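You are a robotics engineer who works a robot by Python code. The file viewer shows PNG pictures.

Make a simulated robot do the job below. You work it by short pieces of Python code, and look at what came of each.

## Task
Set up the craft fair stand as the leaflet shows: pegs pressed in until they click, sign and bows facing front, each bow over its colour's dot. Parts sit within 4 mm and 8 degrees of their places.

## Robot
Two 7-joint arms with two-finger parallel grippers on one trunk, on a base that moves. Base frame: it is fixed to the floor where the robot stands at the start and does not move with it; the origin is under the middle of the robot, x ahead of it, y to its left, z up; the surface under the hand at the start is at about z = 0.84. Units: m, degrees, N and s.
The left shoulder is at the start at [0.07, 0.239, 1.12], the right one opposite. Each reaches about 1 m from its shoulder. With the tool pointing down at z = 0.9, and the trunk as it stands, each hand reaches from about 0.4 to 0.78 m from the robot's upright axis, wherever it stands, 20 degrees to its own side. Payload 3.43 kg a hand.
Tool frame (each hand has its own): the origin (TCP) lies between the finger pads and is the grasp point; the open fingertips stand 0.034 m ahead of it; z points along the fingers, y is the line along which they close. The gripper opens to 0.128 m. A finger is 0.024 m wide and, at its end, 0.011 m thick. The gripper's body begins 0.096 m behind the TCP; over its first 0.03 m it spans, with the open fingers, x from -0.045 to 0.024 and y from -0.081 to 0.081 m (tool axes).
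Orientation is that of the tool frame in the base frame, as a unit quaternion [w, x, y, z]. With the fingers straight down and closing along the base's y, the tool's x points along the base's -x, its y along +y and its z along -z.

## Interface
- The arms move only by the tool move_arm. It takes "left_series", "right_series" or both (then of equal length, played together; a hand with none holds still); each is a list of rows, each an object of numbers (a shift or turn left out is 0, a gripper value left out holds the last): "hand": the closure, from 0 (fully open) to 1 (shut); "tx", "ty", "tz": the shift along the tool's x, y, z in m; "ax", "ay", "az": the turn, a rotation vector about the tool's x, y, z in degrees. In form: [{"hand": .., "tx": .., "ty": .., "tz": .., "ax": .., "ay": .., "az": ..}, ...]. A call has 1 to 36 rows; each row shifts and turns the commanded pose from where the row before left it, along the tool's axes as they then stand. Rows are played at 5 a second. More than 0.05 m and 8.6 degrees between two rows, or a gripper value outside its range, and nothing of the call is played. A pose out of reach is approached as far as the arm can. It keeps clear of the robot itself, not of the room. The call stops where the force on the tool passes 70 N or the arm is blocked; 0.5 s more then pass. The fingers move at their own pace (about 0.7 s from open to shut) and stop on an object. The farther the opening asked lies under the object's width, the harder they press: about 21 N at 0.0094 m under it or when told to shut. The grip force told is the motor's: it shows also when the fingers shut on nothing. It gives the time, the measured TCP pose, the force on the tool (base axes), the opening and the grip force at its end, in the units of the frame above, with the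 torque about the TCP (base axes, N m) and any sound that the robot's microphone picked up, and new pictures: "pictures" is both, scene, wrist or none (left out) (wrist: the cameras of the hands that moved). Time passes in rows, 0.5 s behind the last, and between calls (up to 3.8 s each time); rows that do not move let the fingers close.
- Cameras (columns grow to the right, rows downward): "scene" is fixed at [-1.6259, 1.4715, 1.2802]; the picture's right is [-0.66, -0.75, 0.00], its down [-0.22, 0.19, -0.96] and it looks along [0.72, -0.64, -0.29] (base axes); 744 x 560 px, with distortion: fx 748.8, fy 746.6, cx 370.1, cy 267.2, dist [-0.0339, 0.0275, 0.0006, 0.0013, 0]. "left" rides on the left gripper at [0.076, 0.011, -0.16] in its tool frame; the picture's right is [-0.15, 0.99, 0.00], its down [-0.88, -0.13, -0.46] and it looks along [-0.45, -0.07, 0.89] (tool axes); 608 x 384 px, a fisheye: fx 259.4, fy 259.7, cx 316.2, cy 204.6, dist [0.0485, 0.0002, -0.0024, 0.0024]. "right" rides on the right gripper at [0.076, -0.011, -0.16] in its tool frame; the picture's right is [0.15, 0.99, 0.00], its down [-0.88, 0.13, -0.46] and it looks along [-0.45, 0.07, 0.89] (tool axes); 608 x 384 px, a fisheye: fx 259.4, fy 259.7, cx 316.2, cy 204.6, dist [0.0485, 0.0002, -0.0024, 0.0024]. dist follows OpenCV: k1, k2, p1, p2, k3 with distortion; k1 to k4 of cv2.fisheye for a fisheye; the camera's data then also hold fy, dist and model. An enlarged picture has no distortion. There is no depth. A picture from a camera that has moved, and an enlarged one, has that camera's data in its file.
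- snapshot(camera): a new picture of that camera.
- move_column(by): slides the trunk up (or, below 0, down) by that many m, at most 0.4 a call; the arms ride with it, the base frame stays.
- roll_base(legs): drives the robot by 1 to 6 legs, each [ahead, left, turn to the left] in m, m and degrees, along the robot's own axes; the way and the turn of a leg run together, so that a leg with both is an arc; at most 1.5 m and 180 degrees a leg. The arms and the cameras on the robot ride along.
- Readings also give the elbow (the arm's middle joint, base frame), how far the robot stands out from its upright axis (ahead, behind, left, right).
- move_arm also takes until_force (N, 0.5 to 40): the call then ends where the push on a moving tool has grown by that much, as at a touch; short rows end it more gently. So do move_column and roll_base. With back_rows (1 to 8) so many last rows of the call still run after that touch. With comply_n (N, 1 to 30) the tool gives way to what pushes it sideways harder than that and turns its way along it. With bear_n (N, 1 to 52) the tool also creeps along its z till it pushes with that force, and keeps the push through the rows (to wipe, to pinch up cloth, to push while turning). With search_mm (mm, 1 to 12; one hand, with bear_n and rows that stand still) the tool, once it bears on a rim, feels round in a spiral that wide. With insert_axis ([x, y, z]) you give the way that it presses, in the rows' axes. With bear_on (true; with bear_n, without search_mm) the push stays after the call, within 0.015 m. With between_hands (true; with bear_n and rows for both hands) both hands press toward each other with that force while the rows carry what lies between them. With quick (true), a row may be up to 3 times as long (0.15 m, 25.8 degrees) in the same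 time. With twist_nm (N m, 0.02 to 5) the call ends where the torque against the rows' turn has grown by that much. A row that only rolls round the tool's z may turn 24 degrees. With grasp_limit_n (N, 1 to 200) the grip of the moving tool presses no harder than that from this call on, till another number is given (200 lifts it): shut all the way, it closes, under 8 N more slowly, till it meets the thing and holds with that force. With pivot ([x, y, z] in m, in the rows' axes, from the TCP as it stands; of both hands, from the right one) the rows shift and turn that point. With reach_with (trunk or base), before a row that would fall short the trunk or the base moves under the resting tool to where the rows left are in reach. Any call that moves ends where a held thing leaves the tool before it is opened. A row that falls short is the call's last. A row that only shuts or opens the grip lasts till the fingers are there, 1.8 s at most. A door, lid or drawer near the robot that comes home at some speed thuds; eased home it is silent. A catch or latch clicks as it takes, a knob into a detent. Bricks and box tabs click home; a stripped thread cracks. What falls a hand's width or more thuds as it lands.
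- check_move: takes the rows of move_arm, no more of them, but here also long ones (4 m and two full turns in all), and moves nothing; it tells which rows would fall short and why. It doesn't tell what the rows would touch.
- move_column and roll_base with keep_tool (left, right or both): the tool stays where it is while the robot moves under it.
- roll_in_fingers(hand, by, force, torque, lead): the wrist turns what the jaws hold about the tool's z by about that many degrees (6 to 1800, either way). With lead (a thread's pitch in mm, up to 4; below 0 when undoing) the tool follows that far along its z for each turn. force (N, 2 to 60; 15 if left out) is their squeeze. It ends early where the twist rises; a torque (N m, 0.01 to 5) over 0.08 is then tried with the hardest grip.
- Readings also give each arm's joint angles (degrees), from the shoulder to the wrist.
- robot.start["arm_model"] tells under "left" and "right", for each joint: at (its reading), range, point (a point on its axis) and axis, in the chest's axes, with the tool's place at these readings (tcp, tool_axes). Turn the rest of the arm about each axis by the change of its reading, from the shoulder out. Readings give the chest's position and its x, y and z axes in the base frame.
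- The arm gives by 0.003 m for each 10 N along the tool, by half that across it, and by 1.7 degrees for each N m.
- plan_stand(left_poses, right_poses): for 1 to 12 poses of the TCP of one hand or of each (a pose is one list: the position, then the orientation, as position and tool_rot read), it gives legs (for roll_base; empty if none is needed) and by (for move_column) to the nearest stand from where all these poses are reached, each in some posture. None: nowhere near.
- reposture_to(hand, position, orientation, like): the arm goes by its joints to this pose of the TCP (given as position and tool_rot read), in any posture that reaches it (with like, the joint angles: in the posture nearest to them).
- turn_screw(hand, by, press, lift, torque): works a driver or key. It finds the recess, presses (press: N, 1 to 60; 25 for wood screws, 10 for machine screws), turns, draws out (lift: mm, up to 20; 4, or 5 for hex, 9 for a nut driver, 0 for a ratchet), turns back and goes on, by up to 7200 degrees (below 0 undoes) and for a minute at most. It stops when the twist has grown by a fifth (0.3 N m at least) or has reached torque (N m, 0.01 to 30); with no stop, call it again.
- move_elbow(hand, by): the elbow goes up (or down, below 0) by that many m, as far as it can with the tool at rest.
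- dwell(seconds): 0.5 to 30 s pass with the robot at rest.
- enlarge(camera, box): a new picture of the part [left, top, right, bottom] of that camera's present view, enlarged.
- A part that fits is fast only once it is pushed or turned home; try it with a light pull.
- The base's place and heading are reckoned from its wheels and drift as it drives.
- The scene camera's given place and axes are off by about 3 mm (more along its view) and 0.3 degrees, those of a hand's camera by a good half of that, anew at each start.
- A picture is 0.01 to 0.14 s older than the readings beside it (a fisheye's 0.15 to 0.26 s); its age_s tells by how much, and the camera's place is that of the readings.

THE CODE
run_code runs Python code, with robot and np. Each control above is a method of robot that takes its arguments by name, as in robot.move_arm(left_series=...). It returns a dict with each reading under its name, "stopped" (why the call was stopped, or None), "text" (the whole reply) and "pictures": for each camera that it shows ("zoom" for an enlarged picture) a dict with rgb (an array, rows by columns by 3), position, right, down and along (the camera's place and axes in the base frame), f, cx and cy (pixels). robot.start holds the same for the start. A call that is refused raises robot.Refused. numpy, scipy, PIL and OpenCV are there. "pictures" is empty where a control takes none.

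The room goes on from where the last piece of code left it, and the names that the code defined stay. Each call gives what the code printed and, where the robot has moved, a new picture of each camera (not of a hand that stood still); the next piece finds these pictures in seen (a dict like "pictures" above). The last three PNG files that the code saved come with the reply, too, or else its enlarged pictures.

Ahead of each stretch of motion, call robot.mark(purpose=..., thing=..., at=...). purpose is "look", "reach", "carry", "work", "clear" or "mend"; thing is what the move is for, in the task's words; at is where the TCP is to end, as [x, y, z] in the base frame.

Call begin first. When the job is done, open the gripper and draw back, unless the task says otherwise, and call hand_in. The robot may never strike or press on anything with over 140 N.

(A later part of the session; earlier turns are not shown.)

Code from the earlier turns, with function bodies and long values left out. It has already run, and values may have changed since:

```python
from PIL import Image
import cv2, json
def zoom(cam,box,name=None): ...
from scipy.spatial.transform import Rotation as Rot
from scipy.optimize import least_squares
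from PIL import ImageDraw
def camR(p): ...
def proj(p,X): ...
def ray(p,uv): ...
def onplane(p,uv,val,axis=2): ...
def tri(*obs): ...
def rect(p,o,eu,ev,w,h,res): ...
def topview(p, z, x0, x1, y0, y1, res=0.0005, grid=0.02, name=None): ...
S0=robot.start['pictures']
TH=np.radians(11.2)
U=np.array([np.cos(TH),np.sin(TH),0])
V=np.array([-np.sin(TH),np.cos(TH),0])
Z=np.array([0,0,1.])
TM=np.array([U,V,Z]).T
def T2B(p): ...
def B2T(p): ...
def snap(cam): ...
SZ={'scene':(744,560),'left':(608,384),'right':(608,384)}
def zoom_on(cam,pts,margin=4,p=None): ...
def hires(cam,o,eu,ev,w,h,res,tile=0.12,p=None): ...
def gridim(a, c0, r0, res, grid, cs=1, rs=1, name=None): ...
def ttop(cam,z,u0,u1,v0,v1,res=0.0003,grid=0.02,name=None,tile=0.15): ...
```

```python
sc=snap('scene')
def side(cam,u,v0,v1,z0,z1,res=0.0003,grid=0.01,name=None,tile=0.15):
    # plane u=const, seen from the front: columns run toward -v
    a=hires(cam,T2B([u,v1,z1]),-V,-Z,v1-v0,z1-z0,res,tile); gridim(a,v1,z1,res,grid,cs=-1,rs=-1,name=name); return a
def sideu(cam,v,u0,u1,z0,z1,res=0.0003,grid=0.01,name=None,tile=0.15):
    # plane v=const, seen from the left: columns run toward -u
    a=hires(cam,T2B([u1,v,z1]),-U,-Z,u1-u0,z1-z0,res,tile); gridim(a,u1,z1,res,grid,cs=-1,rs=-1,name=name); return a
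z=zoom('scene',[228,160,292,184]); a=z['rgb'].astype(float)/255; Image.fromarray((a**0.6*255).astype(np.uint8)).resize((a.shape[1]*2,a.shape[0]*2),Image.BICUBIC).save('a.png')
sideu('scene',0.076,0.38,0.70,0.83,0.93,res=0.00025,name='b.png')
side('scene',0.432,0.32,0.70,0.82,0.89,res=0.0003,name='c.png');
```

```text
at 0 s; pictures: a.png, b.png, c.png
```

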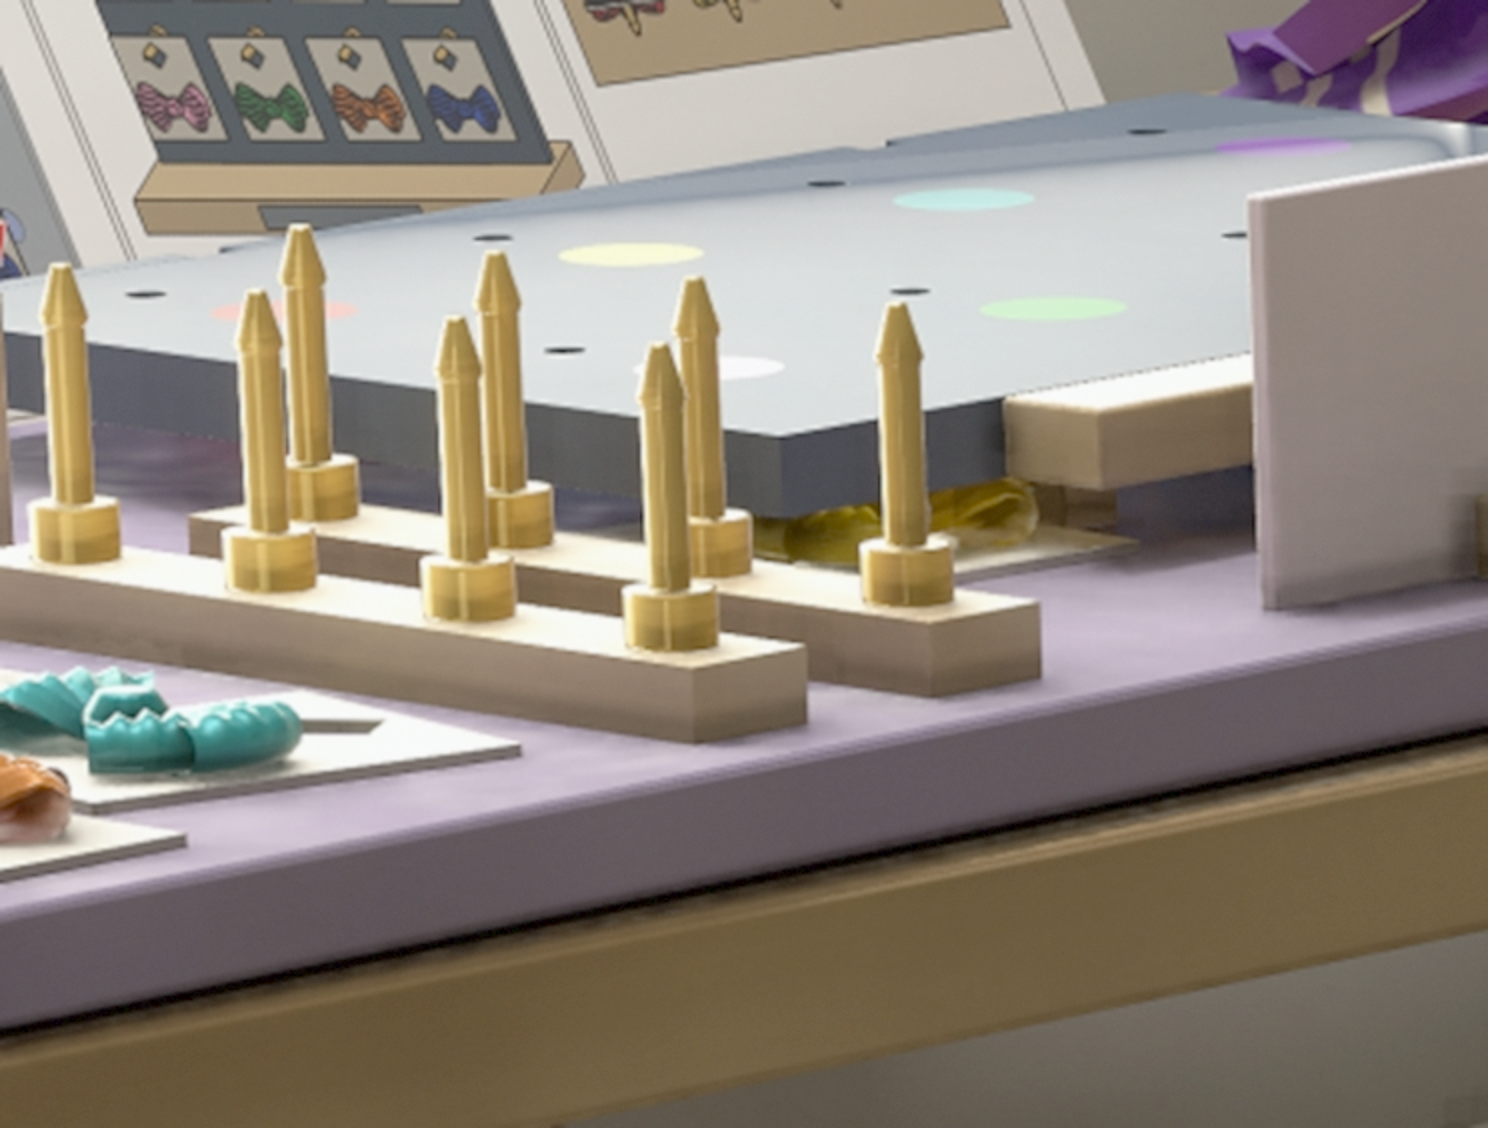

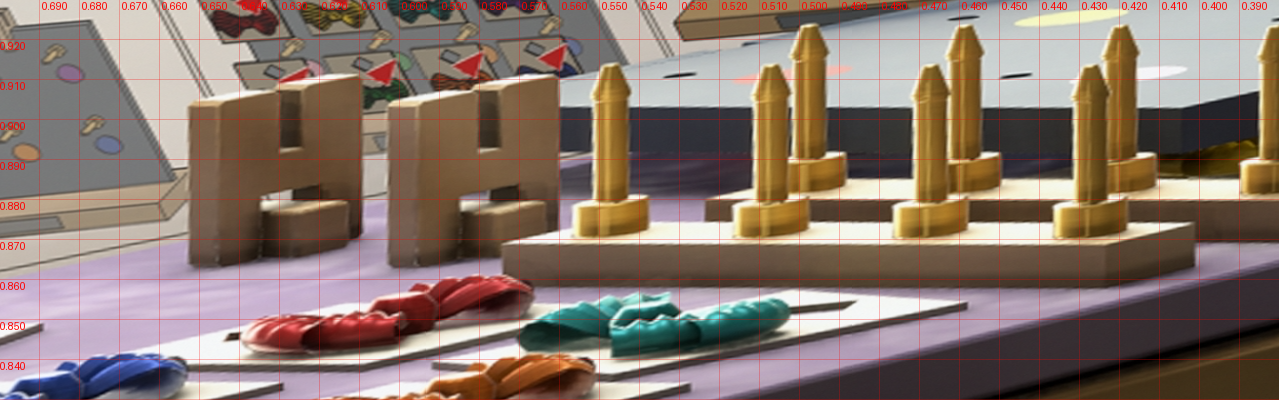

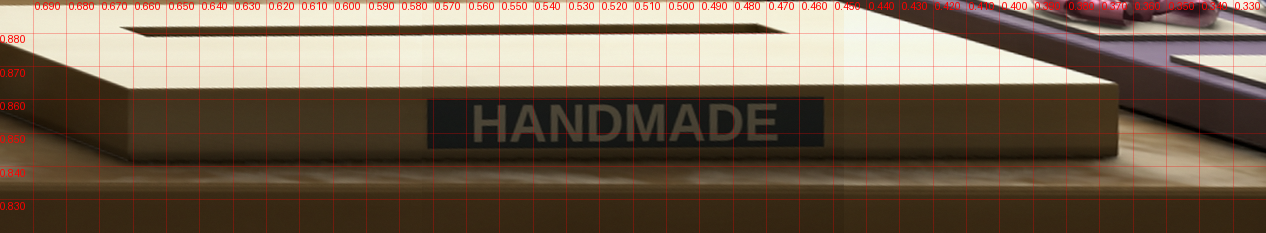

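```python
zoom('scene',[110,20,220,125],'a.png')
zoom('left',[0,190,150,320],'b.png')
zl=zoom('scene',[240,128,284,160]); Image.fromarray(zl['rgb']).resize((zl['rgb'].shape[1]*2,zl['rgb'].shape[0]*2),Image.BICUBIC).save('c.png')
```

```text
at 0 s; pictures: a.png, b.png, c.png
```

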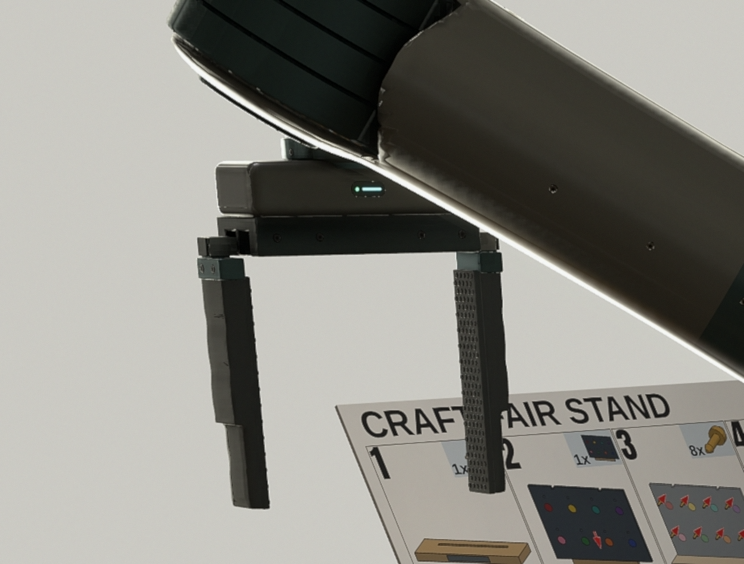

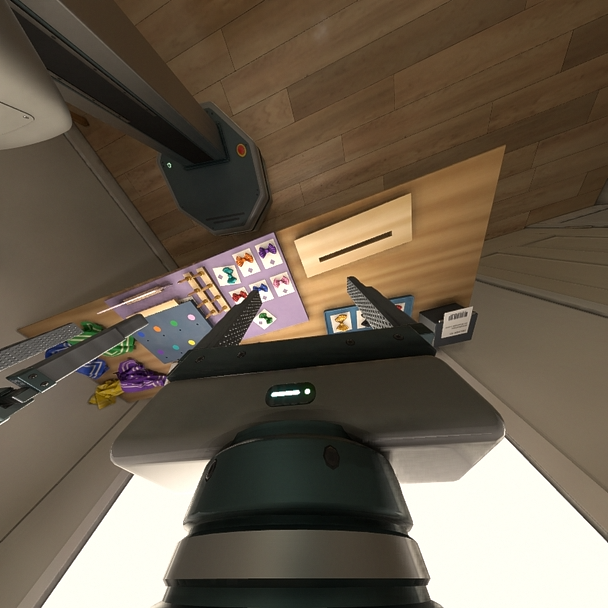

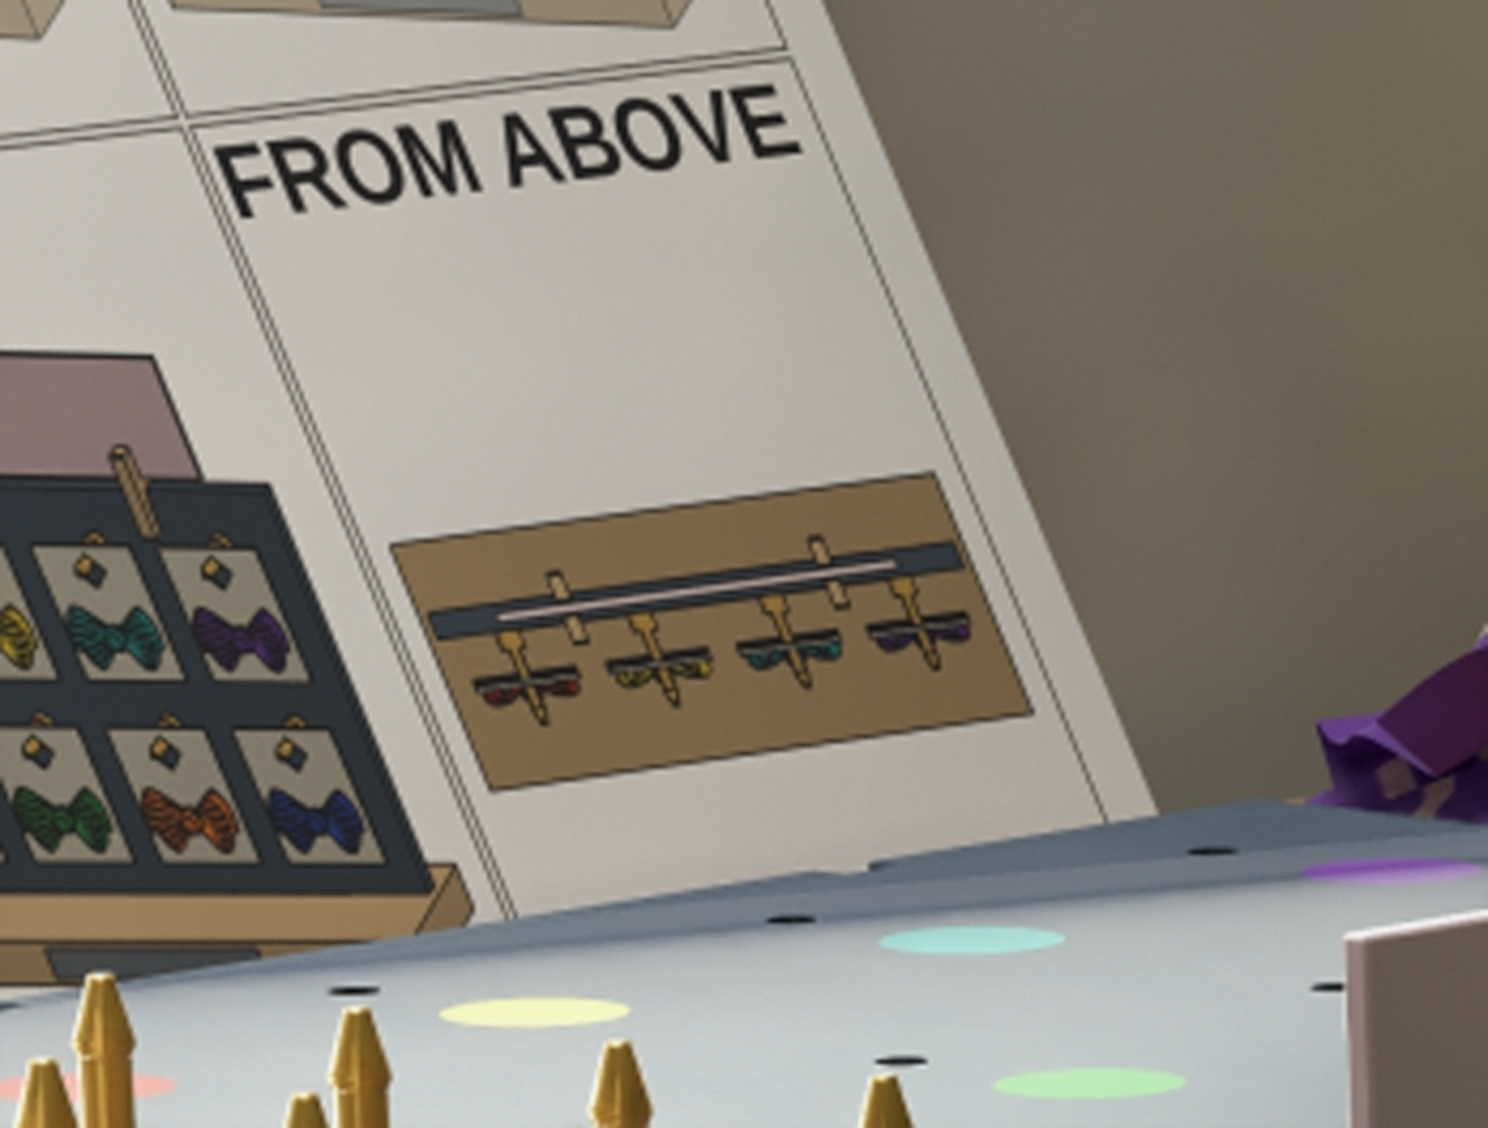

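```python
src=np.float32([[391,546],[934,471],[1034,714],[492,792]])/2
dst=np.float32([[0,0],[300,0],[300,110],[0,110]])*4+40
Hh=cv2.getPerspectiveTransform(src,dst)
a=cv2.warpPerspective(zl['rgb'],Hh,(1280,520),flags=cv2.INTER_CUBIC)
gridim(a,-0.16,-0.01,0.00025,0.01,name='a.png')
# finger outline of the left hand in its own camera, on the plane of the finger's side (tool x=+0.012)
def qR(q): return Rot.from_quat([q[1],q[2],q[3],q[0]]).as_matrix()
pL=np.array(robot.start['left_position']);RL=qR(robot.start['left_tool_rot'])
a=hires('left',pL+RL@[0.012,-0.1,-0.10],RL[:,1],RL[:,2],0.2,0.15,0.0002,tile=0.1); gridim(a,-0.1,-0.10,0.0002,0.01,name='b.png')
pR=np.array(robot.start['right_position']);RR=qR(robot.start['right_tool_rot'])
a=hires('right',pR+RR@[0.012,-0.1,-0.10],RR[:,1],RR[:,2],0.2,0.15,0.0002,tile=0.1); gridim(a,-0.1,-0.10,0.0002,0.01,name='c.png');
```

```text
at 0 s; pictures: a.png, b.png, c.png
```

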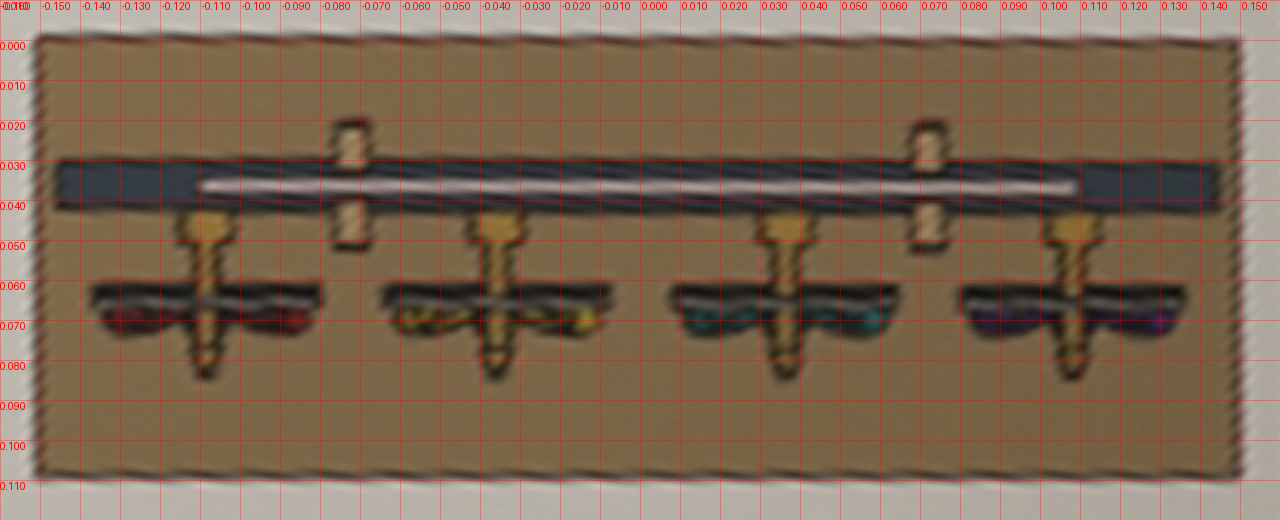

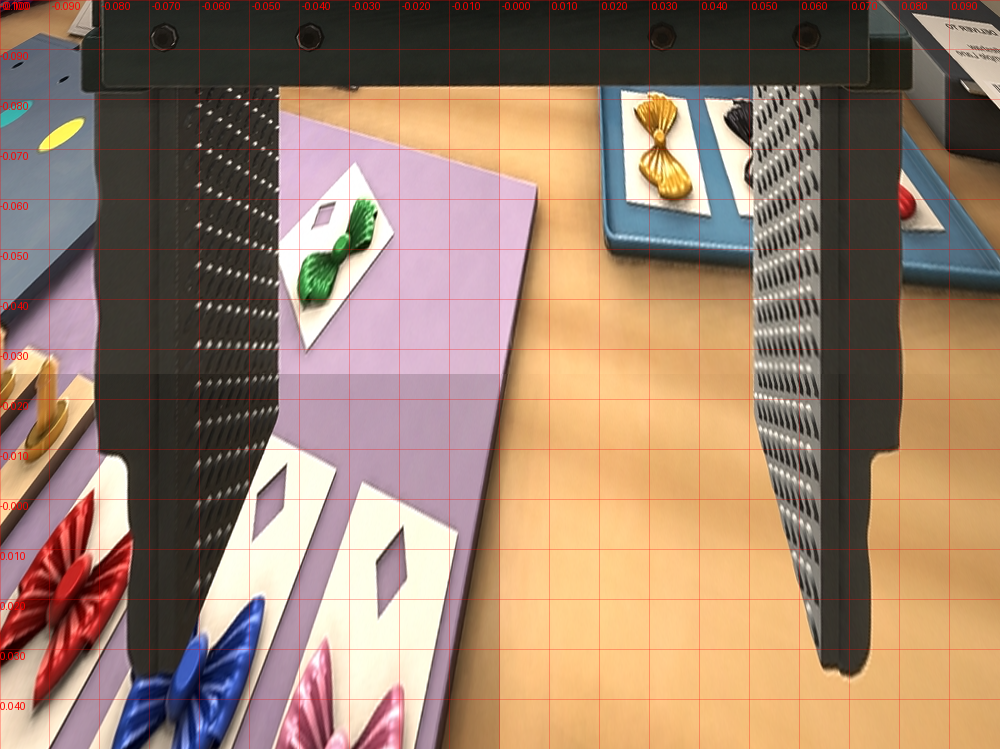

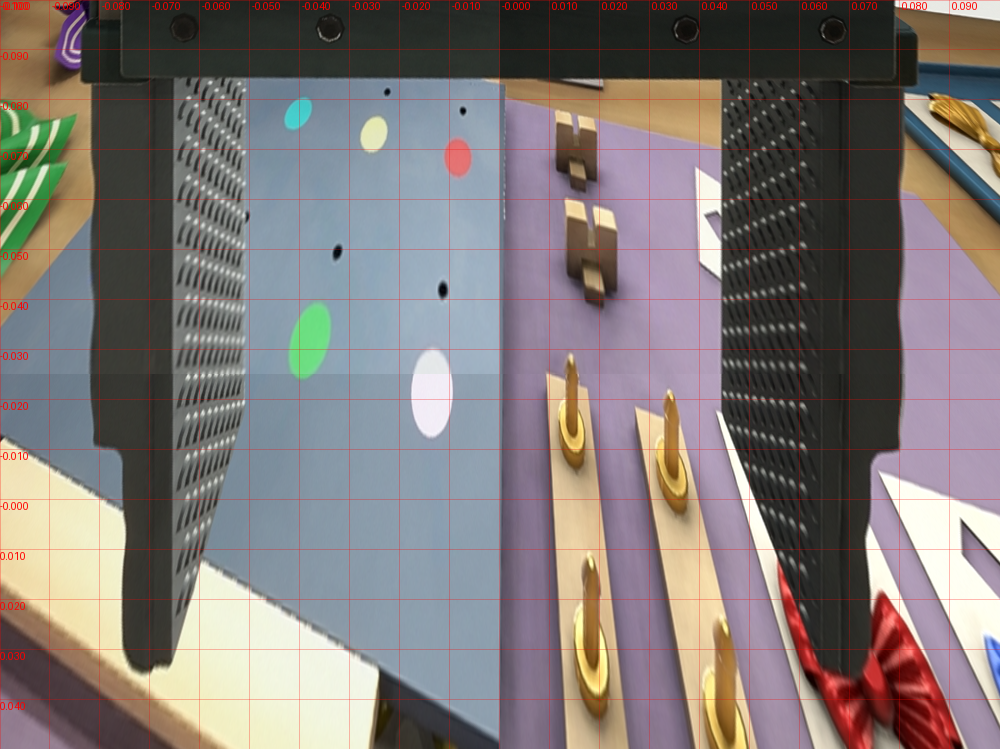

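```python
AM=robot.start['arm_model']
def rv(v): return Rot.from_rotvec(v).as_matrix()
def lg(R): return Rot.from_matrix(R).as_rotvec()
def Rq(R):
    q=Rot.from_matrix(R).as_quat(); return [float(q[3]),float(q[0]),float(q[1]),float(q[2])]
def _rod(a,t):
    K=np.array([[0,-a[2],a[1]],[a[2],0,-a[0]],[-a[1],a[0],0]]); return np.eye(3)+np.sin(t)*K+(1-np.cos(t))*K@K
_A={h:dict(P=np.array(AM[h]['point']),A=np.array(AM[h]['axis'])/np.linalg.norm(AM[h]['axis'],axis=1)[:,None],q0=np.array(AM[h]['at']),rg=np.array(AM[h]['range']),tcp=np.array(AM[h]['tcp']),R=np.array(AM[h]['tool_axes']).T) for h in ('left','right')}
def fk(h,q,full=False):
    m=_A[h]; R=np.eye(3); t=np.zeros(3); pts=[];ax=[]
    for i in range(7):
        pts.append(R@m['P'][i]+t); ax.append(R@m['A'][i])
        Ri=_rod(m['A'][i],np.radians(q[i]-m['q0'][i])); t=t+R@(m['P'][i]-Ri@m['P'][i]); R=R@Ri
    p=R@m['tcp']+t; Rt=R@m['R']
    return (p,Rt,np.array(pts),np.array(ax)) if full else (p,Rt)
def ik(h,p,R,q,it=60,center=0.02):
    m=_A[h]; q=np.array(q,float); mid=m['rg'].mean(1); hw=(m['rg'][:,1]-m['rg'][:,0])/2
    for k in range(it):
        pp,RR_,P,A=fk(h,q,True); e=np.r_[p-pp,0.3*lg(R@RR_.T)]
        J=np.vstack([np.cross(A,pp-P).T,0.3*A.T])
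        Ji=J.T@np.linalg.inv(J@J.T+1e-4*np.eye(6)); dq=Ji@e
        s=(q-mid)/hw; dq+=(np.eye(7)-Ji@J)@(-center*4*s**5)
        n=np.abs(dq).max(); dq*=min(1,0.3/max(n,1e-9))
        q=np.clip(q+np.degrees(dq),m['rg'][:,0]+1,m['rg'][:,1]-1)
        if np.linalg.norm(e)<2e-4 and k>8: break
    pp,RR_=fk(h,q); return q,np.linalg.norm(np.r_[p-pp,0.3*lg(R@RR_.T)]),np.min(np.minimum(q-m['rg'][:,0],m['rg'][:,1]-q))
def chest(stand):  # stand: (u,v,heading rel. to table deg, z) -> chest pose in table frame
    return np.array([stand[0],stand[1],stand[3]]),rv([0,0,np.radians(stand[2])])
def ikT(h,pT,RT,stand,q,**k):
    c,Rc=chest(stand); return ik(h,Rc.T@(np.array(pT)-c),Rc.T@RT,q,**k)
def Rxz(x,z):
    x=np.array(x,float);z=np.array(z,float);z/=np.linalg.norm(z);x=x-z*(x@z);x/=np.linalg.norm(x); return np.c_[x,np.cross(z,x),z]
def simpath(h,wps,q,n=8,verbose=True):
    # wps: list of (p,R,stand)
    out=[]
    for (p0,R0,s0),(p1,R1,s1) in zip(wps[:-1],wps[1:]):
        w=0;mg=999
        for t in np.linspace(0,1,n+1)[1:]:
            q,e,m=ikT(h,np.array(p0)*(1-t)+np.array(p1)*t,rv(t*lg(R1@R0.T))@R0,np.array(s0)*(1-t)+np.array(s1)*t,q); w=max(w,e);mg=min(mg,m)
        c,Rc=chest(s1); el=c+Rc@fk(h,q,True)[2][3]
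        if verbose: print('  ',h,np.round(q),'err %.4f margin %.0f'%(w,mg),'elbow',np.round(el,2))
    return q
st0=(0.004,0,-11.2,1.12)
ex,ey,ez=np.eye(3)
for h,v0,v1,p0,R0 in (('left',0.006,0.667,pL,RL),('right',-0.308,0.353,pR,RR)):
    for xs in (1,-1):
        print(h,'tool x along',xs,'v')
        Rd=Rxz(xs*ey,-ez); Rf=Rxz(xs*ey,ex); st1=(-0.12,0.36,0,1.12)
        simpath(h,[(B2T(p0),TM.T@R0,st0),([0.575,v0,0.905],Rd,st0),([0.55,v0,1.08],Rd,st0),([0.47,v1,1.05],Rf,st1),([0.47,v1,0.96],Rf,st1)],_A[h]['q0'])
```

```text
left tool x along 1 v
   left [-65. 146.  60. 109. 106. -66.  -6.] err 0.0616 margin 1 elbow [0.49 0.36 1.26]
   left [-53. 146.  70. 105. 121. -82. -10.] err 0.0533 margin 1 elbow [0.46 0.37 1.34]
   left [-53. 128.  24. 143. -19. -87.  38.] err 0.0557 margin 1 elbow [0.19 0.92 1.26]
   left [-65. 135.  20. 140. -29. -97.  46.] err 0.0266 margin 1 elbow [0.24 0.89 1.23]
left tool x along -1 v
   left [-64. 146.  57. 109. 107. -64. 171.] err 0.0616 margin 1 elbow [0.49 0.37 1.27]
   left [-49. 146.  64. 106. 124. -77. 167.] err 0.0600 margin 1 elbow [0.44 0.37 1.36]
   left [-65. 115.  60. 143. -13. -85. 171.] err 0.1889 margin 1 elbow [0.14 0.97 1.19]
   left [-65. 121.  51. 143. -26. -99. 171.] err 0.2915 margin 1 elbow [0.17 0.95 1.21]
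right tool x along 1 v
   right [ 101.   36. -104.   98.  -82.   82.  -41.] err 0.0000 margin 16 elbow [ 0.33 -0.54  1.18]
   right [ 117.   36. -101.   96.  -68.   93.  -43.] err 0.0000 margin 22 elbow [ 0.3  -0.53  1.28]
   right [ 117.   -0. -130.  132. -157.  113.   52.] err 0.0001 margin 2 elbow [0.34 0.15 1.3 ]
   right [ 113.  -13. -145.  128. -155.  113.   70.] err 0.0001 margin 2 elbow [0.34 0.23 1.26]
right tool x along -1 v
   right [  91.   37.  -89.   98.  -89.   92. -171.] err 0.2556 margin 1 elbow [ 0.33 -0.55  1.13]
   right [  94.   33.  -65.   95.  -82.  114. -171.] err 0.2536 margin 1 elbow [ 0.35 -0.53  1.16]
   right [ 123.   -6. -136.  132. -152.  108. -117.] err 0.2020 margin 1 elbow [0.31 0.19 1.33]
   right [ 114.  -14. -146.  128. -153.  112. -107.] err 0.0002 margin 1 elbow [0.33 0.24 1.26]
at 0 s; pictures: none, as the robot has not moved
```

```python
rng=np.random.default_rng(0)
def sols(h,p,R,stand,n=14,show=True):
    m=_A[h]; out=[]
    for i in range(n):
        q=m['rg'][:,0]+(m['rg'][:,1]-m['rg'][:,0])*rng.uniform(0.1,0.9,7)
        q,e,mg=ikT(h,p,R,stand,q,it=80)
        if e<1e-3: out.append((mg,q))
    out.sort(key=lambda a:-a[0]); keep=[]
    for mg,q in out:
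        if all(np.abs(q-k[1]).max()>35 for k in keep): keep.append((mg,q))
    if show:
        c,Rc=chest(stand)
        for mg,q in keep: print('    ',np.round(q),'m %.0f'%mg,'elbow',np.round(c+Rc@fk(h,q,True)[2][3],2))
    return keep
st1=(-0.15,0.40,0,1.12)
for h,v0,v1 in (('left',0.006,0.667),('right',-0.308,0.353)):
    for xs in (1,-1):
        Rd=Rxz(xs*ey,-ez); Rf=Rxz(xs*ey,ex)
        print(h,xs,'pick'); sols(h,[0.575,v0,0.905],Rd,st0)
        print(h,xs,'set'); sols(h,[0.47,v1,0.96],Rf,st1)
```

```text
left 1 pick
     [ 124.   20. -135.  108.  116.  -53.  -12.] m 12 elbow [0.49 0.27 1.33]
     [  73.   28.  -64.  108.   81. -111.   -4.] m 4 elbow [0.52 0.32 1.02]
left 1 set
     [ 62.  59. -89. 136. -27. -78.   6.] m 8 elbow [0.14 0.99 1.01]
     [  93.   53. -128.  136.  -27.  -88.   25.] m 8 elbow [0.19 0.96 1.12]
     [  9.  20.  -9. 136.  -7. -55. -64.] m 8 elbow [0.02 0.78 0.73]
     [  14.  -20.   22.  136.   19.  -61. -124.] m 3 elbow [0.04 0.5  0.73]
left -1 pick
     [ 91.  32. -88. 108. -88.  92.  -3.] m 23 elbow [0.53 0.34 1.13]
left -1 set
     [ 19.  43. -32. 136. -20. -62. 149.] m 8 elbow [0.05 0.92 0.82]
     [ 11. -13.  16. 136.  15. -59.  66.] m 8 elbow [0.03 0.55 0.72]
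     [ 52.  58. -77. 136. 153.  75.  -0.] m 8 elbow [0.12 0.99 0.97]
     [ 103.   46. -143.  136.  -25.  -93. -144.] m 4 elbow [0.22 0.93 1.17]
right 1 pick
     [ 81.  35. -73.  98. -96. 103. -40.] m 12 elbow [ 0.34 -0.54  1.07]
     [  72.   32.  -59.   98.   77. -113.  138.] m 2 elbow [ 0.34 -0.52  1.02]
right 1 set
     [ 28.  11. -50. 127. 140.  77. -44.] m 17 elbow [0.13 0.1  0.75]
     [  7. -17. -23. 127. 146.  51. -81.] m 6 elbow [-0.    0.3   0.72]
     [  83.   20. -112.  127.  -15. -111. -164.] m 4 elbow [0.32 0.04 1.06]
     [  6. -21. -21. 127. -31. -48.  94.] m 2 elbow [-0.01  0.32  0.73]
right -1 pick
     [ 108.   34. -114.   98.  103.  -75.  -42.] m 33 elbow [ 0.33 -0.53  1.22]
     [ 98.  36. -99.  98. -84.  85. 140.] m 30 elbow [ 0.33 -0.54  1.17]
     [  82.   36.  -75.   98.   85. -101.  -40.] m 14 elbow [ 0.34 -0.54  1.08]
     [  72.   32.  -59.   98. -103.  112.  138.] m 3 elbow [ 0.34 -0.52  1.02]
right -1 set
     [ 49.  22. -75. 127. -34. -94. -20.] m 17 elbow [0.23 0.03 0.86]
     [ 110.   -2. -145.  127.   15. -111.   62.] m 2 elbow [0.33 0.2  1.24]
     [  77.   22. -106.  127.  161.  109. -171.] m 1 elbow [0.31 0.03 1.02]
at 0 s; pictures: none, as the robot has not moved
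```

```python
TO=np.zeros(3)
def T2B(p): return TM@np.array(p,float)+TO
def B2T(p): return TM.T@(np.array(p,float)-TO)
last=dict(robot.start)
def upd(r):
    for k,v in r.items():
        if k!='pictures': last[k]=v
    return r
def pose(h): return B2T(last[h+'_position']),TM.T@qR(last[h+'_tool_rot'])
def rows_from(p,R,poses,hands=None):
    rows=[]
    for i,(p1,R1) in enumerate(poses):
        t=R.T@(np.array(p1)-p); a=np.degrees(lg(R.T@R1))
        row=dict(tx=float(t[0]),ty=float(t[1]),tz=float(t[2]),ax=float(a[0]),ay=float(a[1]),az=float(a[2]))
        if hands is not None and hands[i] is not None: row['hand']=float(hands[i])
        rows.append(row); p,R=np.array(p1,float),R1
    return rows
def show(r=None,hs=('left','right')):
    if r is not None:
        upd(r); print('t',r.get('time'),'stopped:',r['stopped'])
        extra={k:v for k,v in r.items() if k not in robot.start and k not in('pictures',)}
        if extra: print(extra)
    for h in hs:
        p,R=pose(h); print(h,'pT',p,'x',R[:,0],'z',R[:,2]); print('   F',TM.T@np.array(last[h+'_contact_force']),'M',TM.T@np.array(last[h+'_moment']),'w',last[h+'_width'],'g',last[h+'_finger_force'],'q',last[h+'_joint angles'])
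RLd=Rxz(ey,-ez); RRd=Rxz(-ey,-ez)
p,R=pose('left')
print(robot.check_move(left_series=rows_from(p,R,[([0.57,0.02,1.05],RLd),([0.5925,0.009,0.905],RLd)]))['text'])
p,R=pose('right')
print(robot.check_move(right_series=rows_from(p,R,[([0.57,-0.32,1.05],RRd),([0.5925,-0.312,0.905],RRd)]))['text'])
for h,pt,Rt,qq in (('right',[0.57,-0.32,1.05],RRd,[108,34,-114,98,103,-75,-42]),('left',[0.57,0.02,1.05],RLd,[110,30,-100,108,100,-80,-8])):
    q1,e,m=ikT(h,pt,Rt,st0,qq,center=0.0); print(h,np.round(q1),e,m)
    c,Rc=chest(st0)
    for t in np.linspace(0,1,9):
        pp,RR_,P,A=fk(h,_A[h]['q0']*(1-t)+q1*t,True); print('   ',np.round(c+Rc@pp,2),np.round(Rc@RR_[:,2],2),'elbow',np.round(c+Rc@P[3],2))
```

```text
left hand would fall short: row 1, 2 (row 1: joint 1, 2 at its end (1 is at the shoulder); short by 0.009 m and 2.0 degrees; another posture of the arm reaches the last pose; with reach_with the robot looks for a place from which the rows are in reach)
right hand would fall short: row 1, 2 (row 1: joint 6, 7 at its end (1 is at the shoulder); short by 0.104 m and 31.0 degrees; another posture of the arm reaches the last pose; with reach_with the robot looks for a place from which the rows are in reach)
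right [ 119.   34. -109.   93.  113.  -87.  -47.] 2.5082479787987703e-16 27.91226703319971
    [ 0.44 -0.01  1.09] [ 0.01  0.   -1.  ] elbow [ 0.44 -0.33  1.21]
    [0.37 0.05 1.12] [-0.38  0.33 -0.86] elbow [ 0.43 -0.35  1.22]
    [0.36 0.1  1.2 ] [-0.54  0.68 -0.5 ] elbow [ 0.41 -0.38  1.24]
    [0.43 0.13 1.28] [-0.33  0.94 -0.11] elbow [ 0.4  -0.41  1.25]
    [0.56 0.11 1.32] [0.15 0.98 0.09] elbow [ 0.39 -0.43  1.26]
    [0.69 0.01 1.29] [ 0.63  0.78 -0.05] elbow [ 0.37 -0.46  1.27]
    [ 0.75 -0.12  1.19] [ 0.8   0.42 -0.43] elbow [ 0.35 -0.48  1.28]
    [ 0.7  -0.24  1.09] [ 0.55  0.12 -0.83] elbow [ 0.33 -0.5   1.29]
    [ 0.57 -0.32  1.05] [-0. -0. -1.] elbow [ 0.3  -0.53  1.29]
left [115.  32. -99. 105. 112. -89.  -8.] 7.542733433787666e-17 25.69343896824401
    [0.49 0.36 1.12] [ 0.01  0.   -1.  ] elbow [0.23 0.58 1.33]
    [0.49 0.4  1.09] [ 0.02 -0.18 -0.98] elbow [0.2  0.62 1.26]
    [0.5  0.39 1.04] [ 0.01 -0.36 -0.93] elbow [0.21 0.64 1.18]
    [0.52 0.35 1.01] [-0.04 -0.49 -0.87] elbow [0.25 0.63 1.11]
    [0.54 0.28 0.99] [-0.11 -0.55 -0.83] elbow [0.31 0.6  1.07]
    [0.56 0.19 0.99] [-0.19 -0.52 -0.83] elbow [0.39 0.55 1.07]
    [0.57 0.11 1.01] [-0.21 -0.41 -0.89] elbow [0.45 0.49 1.11]
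    [0.57 0.05 1.03] [-0.15 -0.23 -0.96] elbow [0.49 0.42 1.19]
    [0.57 0.02 1.05] [-0. -0. -1.] elbow [0.49 0.35 1.28]
at 0 s; pictures: scene
```

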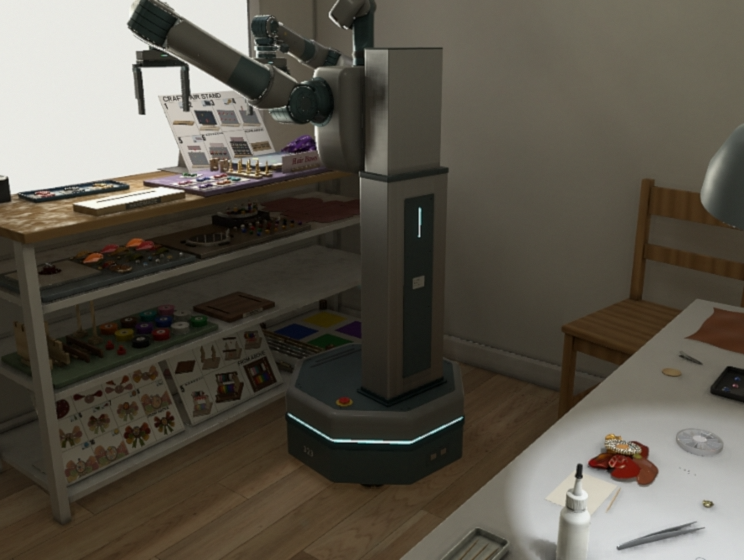

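```python
print('wall',B2T(onplane(sc,(470,378),0)),B2T(onplane(sc,(555,402),0)))
print('white table',B2T(onplane(sc,(697,299),0.75)),B2T(onplane(sc,(405,558),0.75)))
print('chair',B2T(onplane(sc,(565,415),0)))
z=zoom('scene',[150,80,290,185])
for uv in ((43,85),(207,497),(668,388),(540,55)):
    d=TM.T@ray(z,uv); o=B2T(z['position'])
    print(uv,[np.round(o+d*(v-o[1])/d[1],3) for v in (0.09,-0.27)])
print('table edge',B2T(onplane(sc,(25,237),0.84)),B2T(onplane(sc,(330,173),0.84)))
ttop('left',0.857,0.55,0.85,0.40,0.95,res=0.0005,name='a.png',tile=0.3)
z=zoom('scene',[228,160,292,184]);
for uv in ((1115/2,530/2),(1060/2,528/2),(1137/2,543/2),(931/2,693/2),(1268/2,607/2)): print(B2T(onplane(z,uv,0.857)))
```

```text
wall [ 0.0224 -0.6516  0.    ] [-0.3347 -0.6601  0.    ]
white table [-0.9495  0.1161  0.75  ] [-0.9295  1.1976  0.75  ]
chair [-0.4058 -0.5862  0.    ]
(43, 85) [array([0.886, 0.09 , 1.108]), array([ 1.36 , -0.27 ,  1.071])]
(207, 497) [array([0.749, 0.09 , 0.85 ]), array([ 1.193, -0.27 ,  0.757])]
(668, 388) [array([0.326, 0.09 , 0.957]), array([ 0.678, -0.27 ,  0.887])]
(540, 55) [array([0.42 , 0.09 , 1.144]), array([ 0.793, -0.27 ,  1.114])]
table edge [0.3852 0.889  0.84  ] [ 0.3917 -0.2463  0.84  ]
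[ 0.5103 -0.0969  0.857 ]
[ 0.5181 -0.0933  0.857 ]
[ 0.4994 -0.0903  0.857 ]
[0.4319 0.0212 0.857 ]
[ 0.4444 -0.0607  0.857 ]
at 0 s; pictures: a.png
```

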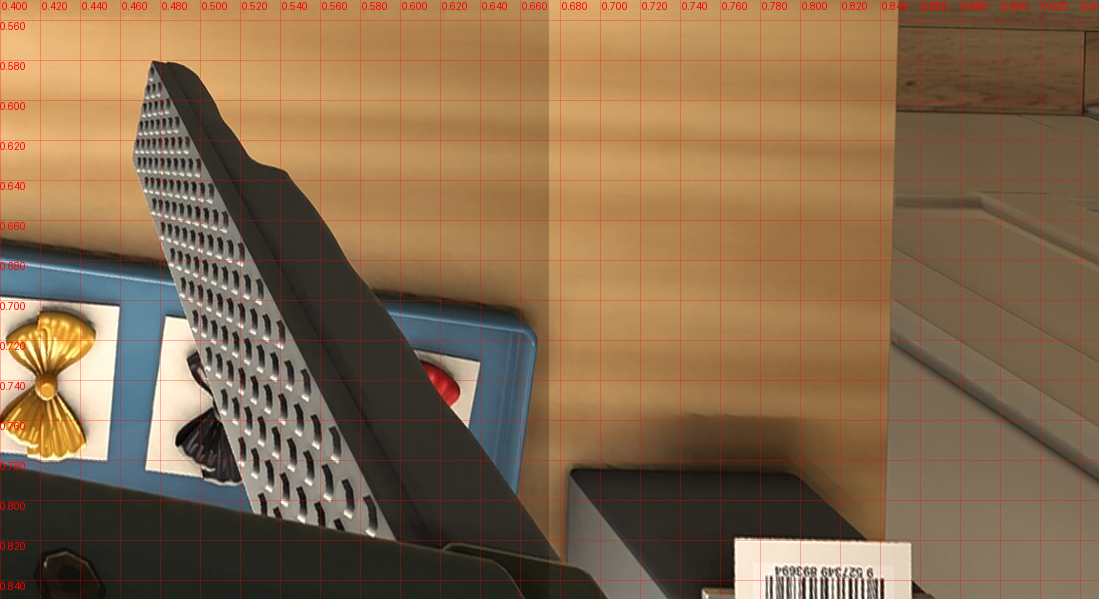

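```python
z=zoom('right',[110,0,200,120],'a.png'); zw=z
ttop('right',0.0,-0.1,0.45,-0.9,-0.5,res=0.001,name='b.png',tile=0.6,grid=0.05);
ttop('right',0.84,0.35,0.75,-0.8,-0.3,res=0.0007,name='c.png',tile=0.25,grid=0.05);
```

```text
at 0 s; pictures: a.png, b.png, c.png
```

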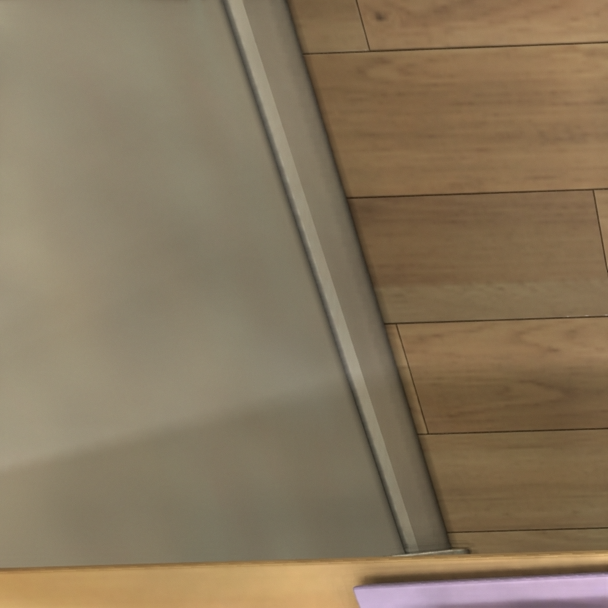

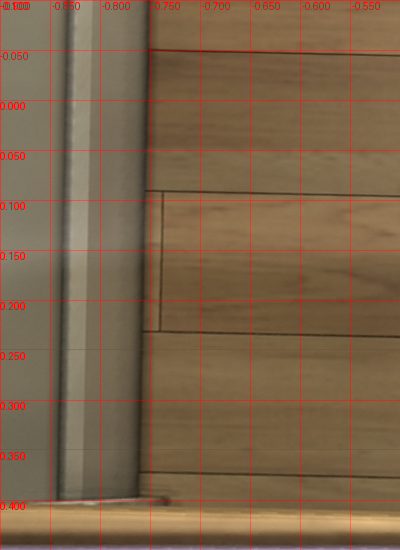

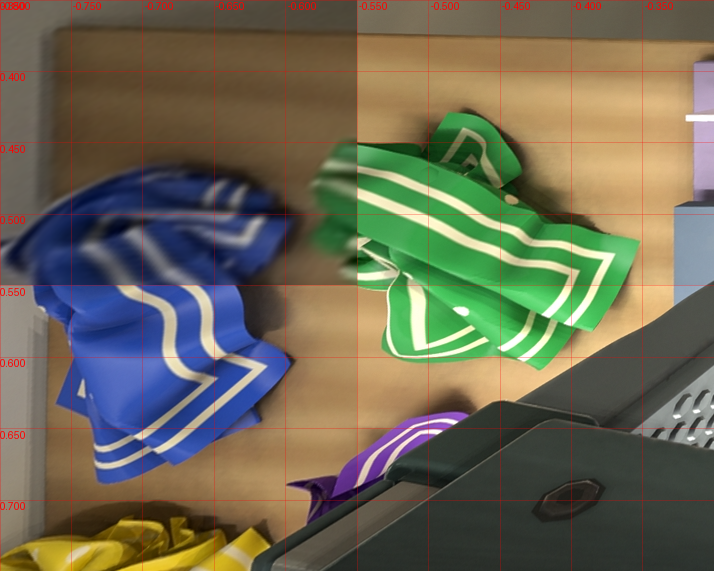

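```python
def repo(h,p,R,like):
    return upd(robot.reposture_to(hand=h,position=[float(x) for x in T2B(p)],orientation=Rq(TM@R),like=[float(x) for x in like]))
def mark(purpose,thing,pT): robot.mark(purpose=purpose,thing=thing,at=[round(float(x),4) for x in T2B(pT)])
mark('reach','board',[0.5925,-0.312,0.905])
pt=[0.56,-0.32,1.06]; q1,e,m=ikT('right',pt,RRd,st0,[112,34,-109,93,105,-87,-47],center=0.0)
r=repo('right',pt,RRd,q1); show(r,('right',))
mark('reach','board',[0.5925,0.009,0.905])
pt=[0.57,0.02,1.06]; q1,e,m=ikT('left',pt,RLd,st0,[112,32,-99,105,108,-89,-8],center=0.0)
r=repo('left',pt,RLd,q1); show(r)
print(r['text'])
```

```text
t 7.6 stopped: None
right pT [ 0.5603 -0.3201  1.06  ] x [ 0.0015 -1.      0.    ] z [ 0.  0. -1.]
   F [ 0.6264  0.5896 -0.2   ] M [0.0216 0.0059 0.05  ] w 0.1278 g 0.0 q [116.6, 36.7, -102.4, 95.4, 111.2, -91.9, -44.6]
Traceback (most recent call last):
  File "code15", line 10, in <module>
    r=repo('left',pt,RLd,q1); show(r)
  File "code15", line 3, in repo
    return upd(robot.reposture_to(hand=h,position=[float(x) for x in T2B(p)],orientation=Rq(TM@R),like=[float(x) for x in like]))
               ~~~~~~~~~~~~~~~~~~^^^^^^^^^^^^^^^^^^^^^^^^^^^^^^^^^^^^^^^^^^^^^^^^^^^^^^^^^^^^^^^^^^^^^^^^^^^^^^^^^^^^^^^^^^^^^^^
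Refused: it found no way there; nothing moved
at 8 s; pictures: scene, right
```

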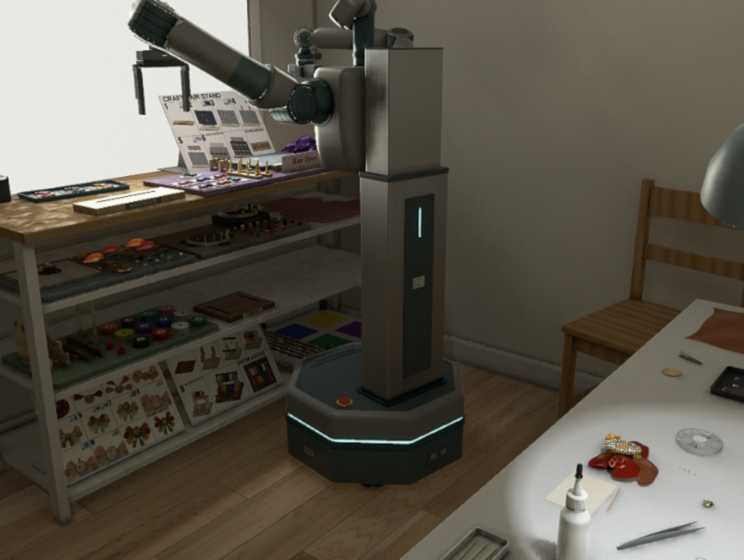

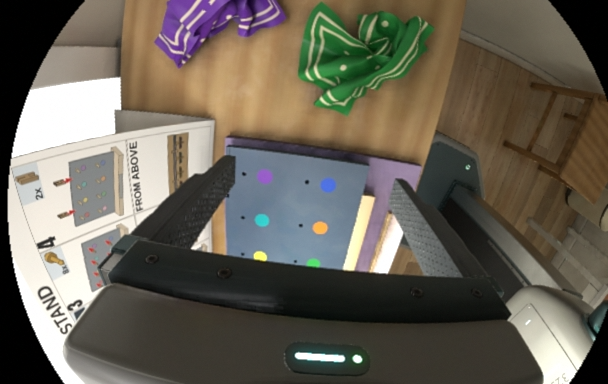

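```python
c,Rc=chest(st0)
def ikfix(h,p,R,stand,q,j,val):
    c,Rc=chest(stand); pp=Rc.T@(np.array(p)-c); RR_=Rc.T@R
    idx=[i for i in range(7) if i!=j]
    def f(x):
        qq=np.zeros(7);qq[idx]=x;qq[j]=val; a,b=fk(h,qq); return np.r_[a-pp,0.3*lg(b@RR_.T)]
    s=least_squares(f,np.array(q,float)[idx]); qq=np.zeros(7);qq[idx]=s.x;qq[j]=val; return qq,np.linalg.norm(s.fun)
q0=np.array(last['left_joint angles'])
for pt in ([0.57,0.02,1.06],[0.57,0.03,1.02],[0.55,0.15,1.08]):
  for j1 in (100,115,130,145):
    q1,e=ikfix('left',pt,RLd,st0,[112,32,-99,105,108,-89,-8],0,j1)
    P=np.array([c+Rc@fk('left',q0*(1-t)+q1*t)[0] for t in np.linspace(0,1,21)])
    print(pt,np.round(q1),'%.4f'%e,'minz %.3f'%P[:,2].min())
ttop('right',0.882,0.44,0.72,-0.32,-0.06,res=0.00025,name='a.png',tile=0.1,grid=0.02);
zoom('right',[10,110,230,260],'b.png');
```

```text
[0.57, 0.02, 1.06] [ 100.   31.  -76.  104.  104. -106.   -3.] 0.0000 minz 0.984
[0.57, 0.02, 1.06] [115.  32. -98. 104. 112. -91.  -8.] 0.0000 minz 0.991
[0.57, 0.02, 1.06] [ 130.   28. -119.  104.  123.  -76.  -16.] 0.0000 minz 0.995
[0.57, 0.02, 1.06] [ 145.   15. -144.  104.  144.  -59.  -33.] 0.0000 minz 1.000
[0.57, 0.03, 1.02] [ 100.   34.  -82.  107.  102. -100.   -4.] 0.0000 minz 0.966
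[0.57, 0.03, 1.02] [ 115.   33. -103.  107.  110.  -85.   -8.] 0.0000 minz 0.974
[0.57, 0.03, 1.02] [ 130.   28. -125.  107.  122.  -69.  -16.] 0.0000 minz 0.980
[0.57, 0.03, 1.02] [ 145.   12. -151.  107.  147.  -50.  -37.] 0.0000 minz 0.978
[0.55, 0.15, 1.08] [ 100.   48.  -71.  113.  108. -111.   -9.] 0.0000 minz 1.013
[0.55, 0.15, 1.08] [115.  49. -92. 113. 112. -99. -13.] 0.0000 minz 1.013
[0.55, 0.15, 1.08] [ 130.   47. -112.  113.  118.  -88.  -19.] 0.0000 minz 1.009
[0.55, 0.15, 1.08] [ 145.   40. -135.  113.  126.  -74.  -27.] 0.0000 minz 1.004
at 8 s; pictures: a.png, b.png
```

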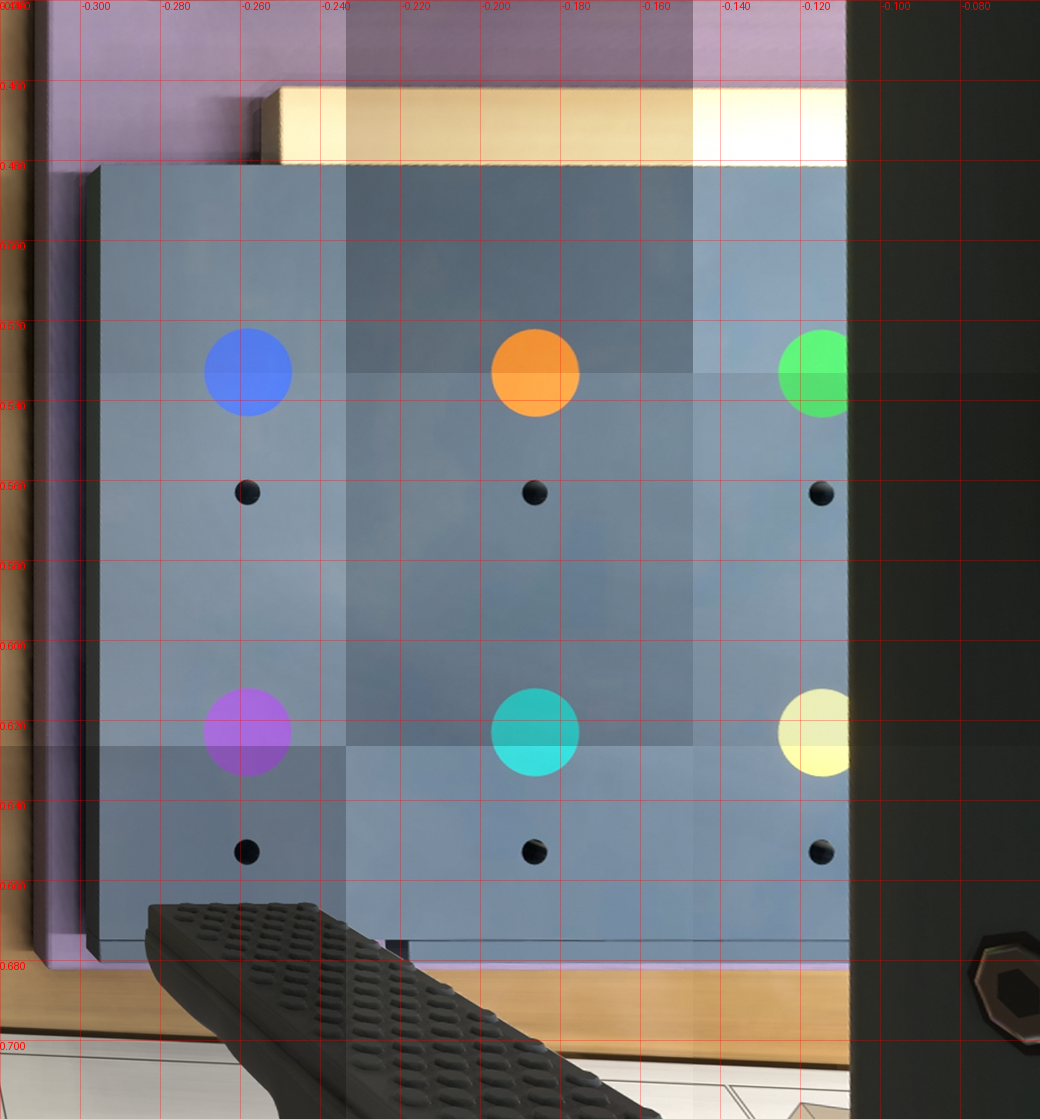

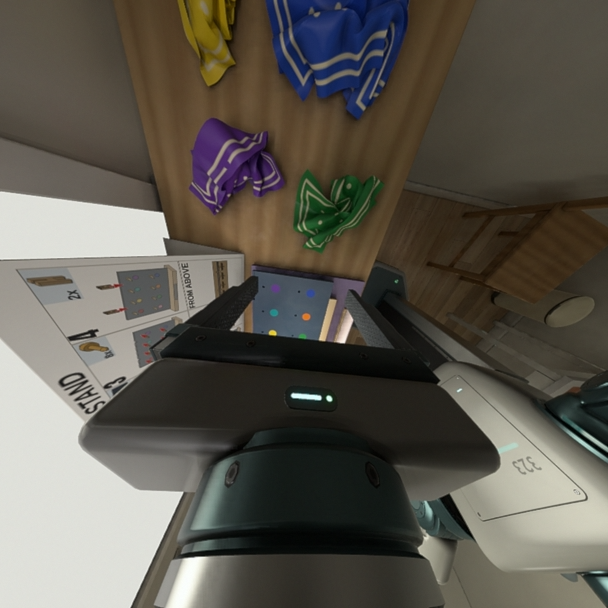

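```python
zl2=zoom('right',[150,125,200,225],'a.png')
zoom('right',[30,135,135,235],'b.png')
pt=[0.575,0.03,1.02]; q1,e=ikfix('left',pt,RLd,st0,[112,32,-99,105,108,-89,-8],0,122)
r=repo('left',pt,RLd,q1); show(r)
```

```text
Traceback (most recent call last):
  File "code17", line 5, in <module>
    r=repo('left',pt,RLd,q1); show(r)
  File "code15", line 3, in repo
    return upd(robot.reposture_to(hand=h,position=[float(x) for x in T2B(p)],orientation=Rq(TM@R),like=[float(x) for x in like]))
               ~~~~~~~~~~~~~~~~~~^^^^^^^^^^^^^^^^^^^^^^^^^^^^^^^^^^^^^^^^^^^^^^^^^^^^^^^^^^^^^^^^^^^^^^^^^^^^^^^^^^^^^^^^^^^^^^^
Refused: it found no way there; nothing moved
at 8 s; pictures: scene, a.png, b.png
```

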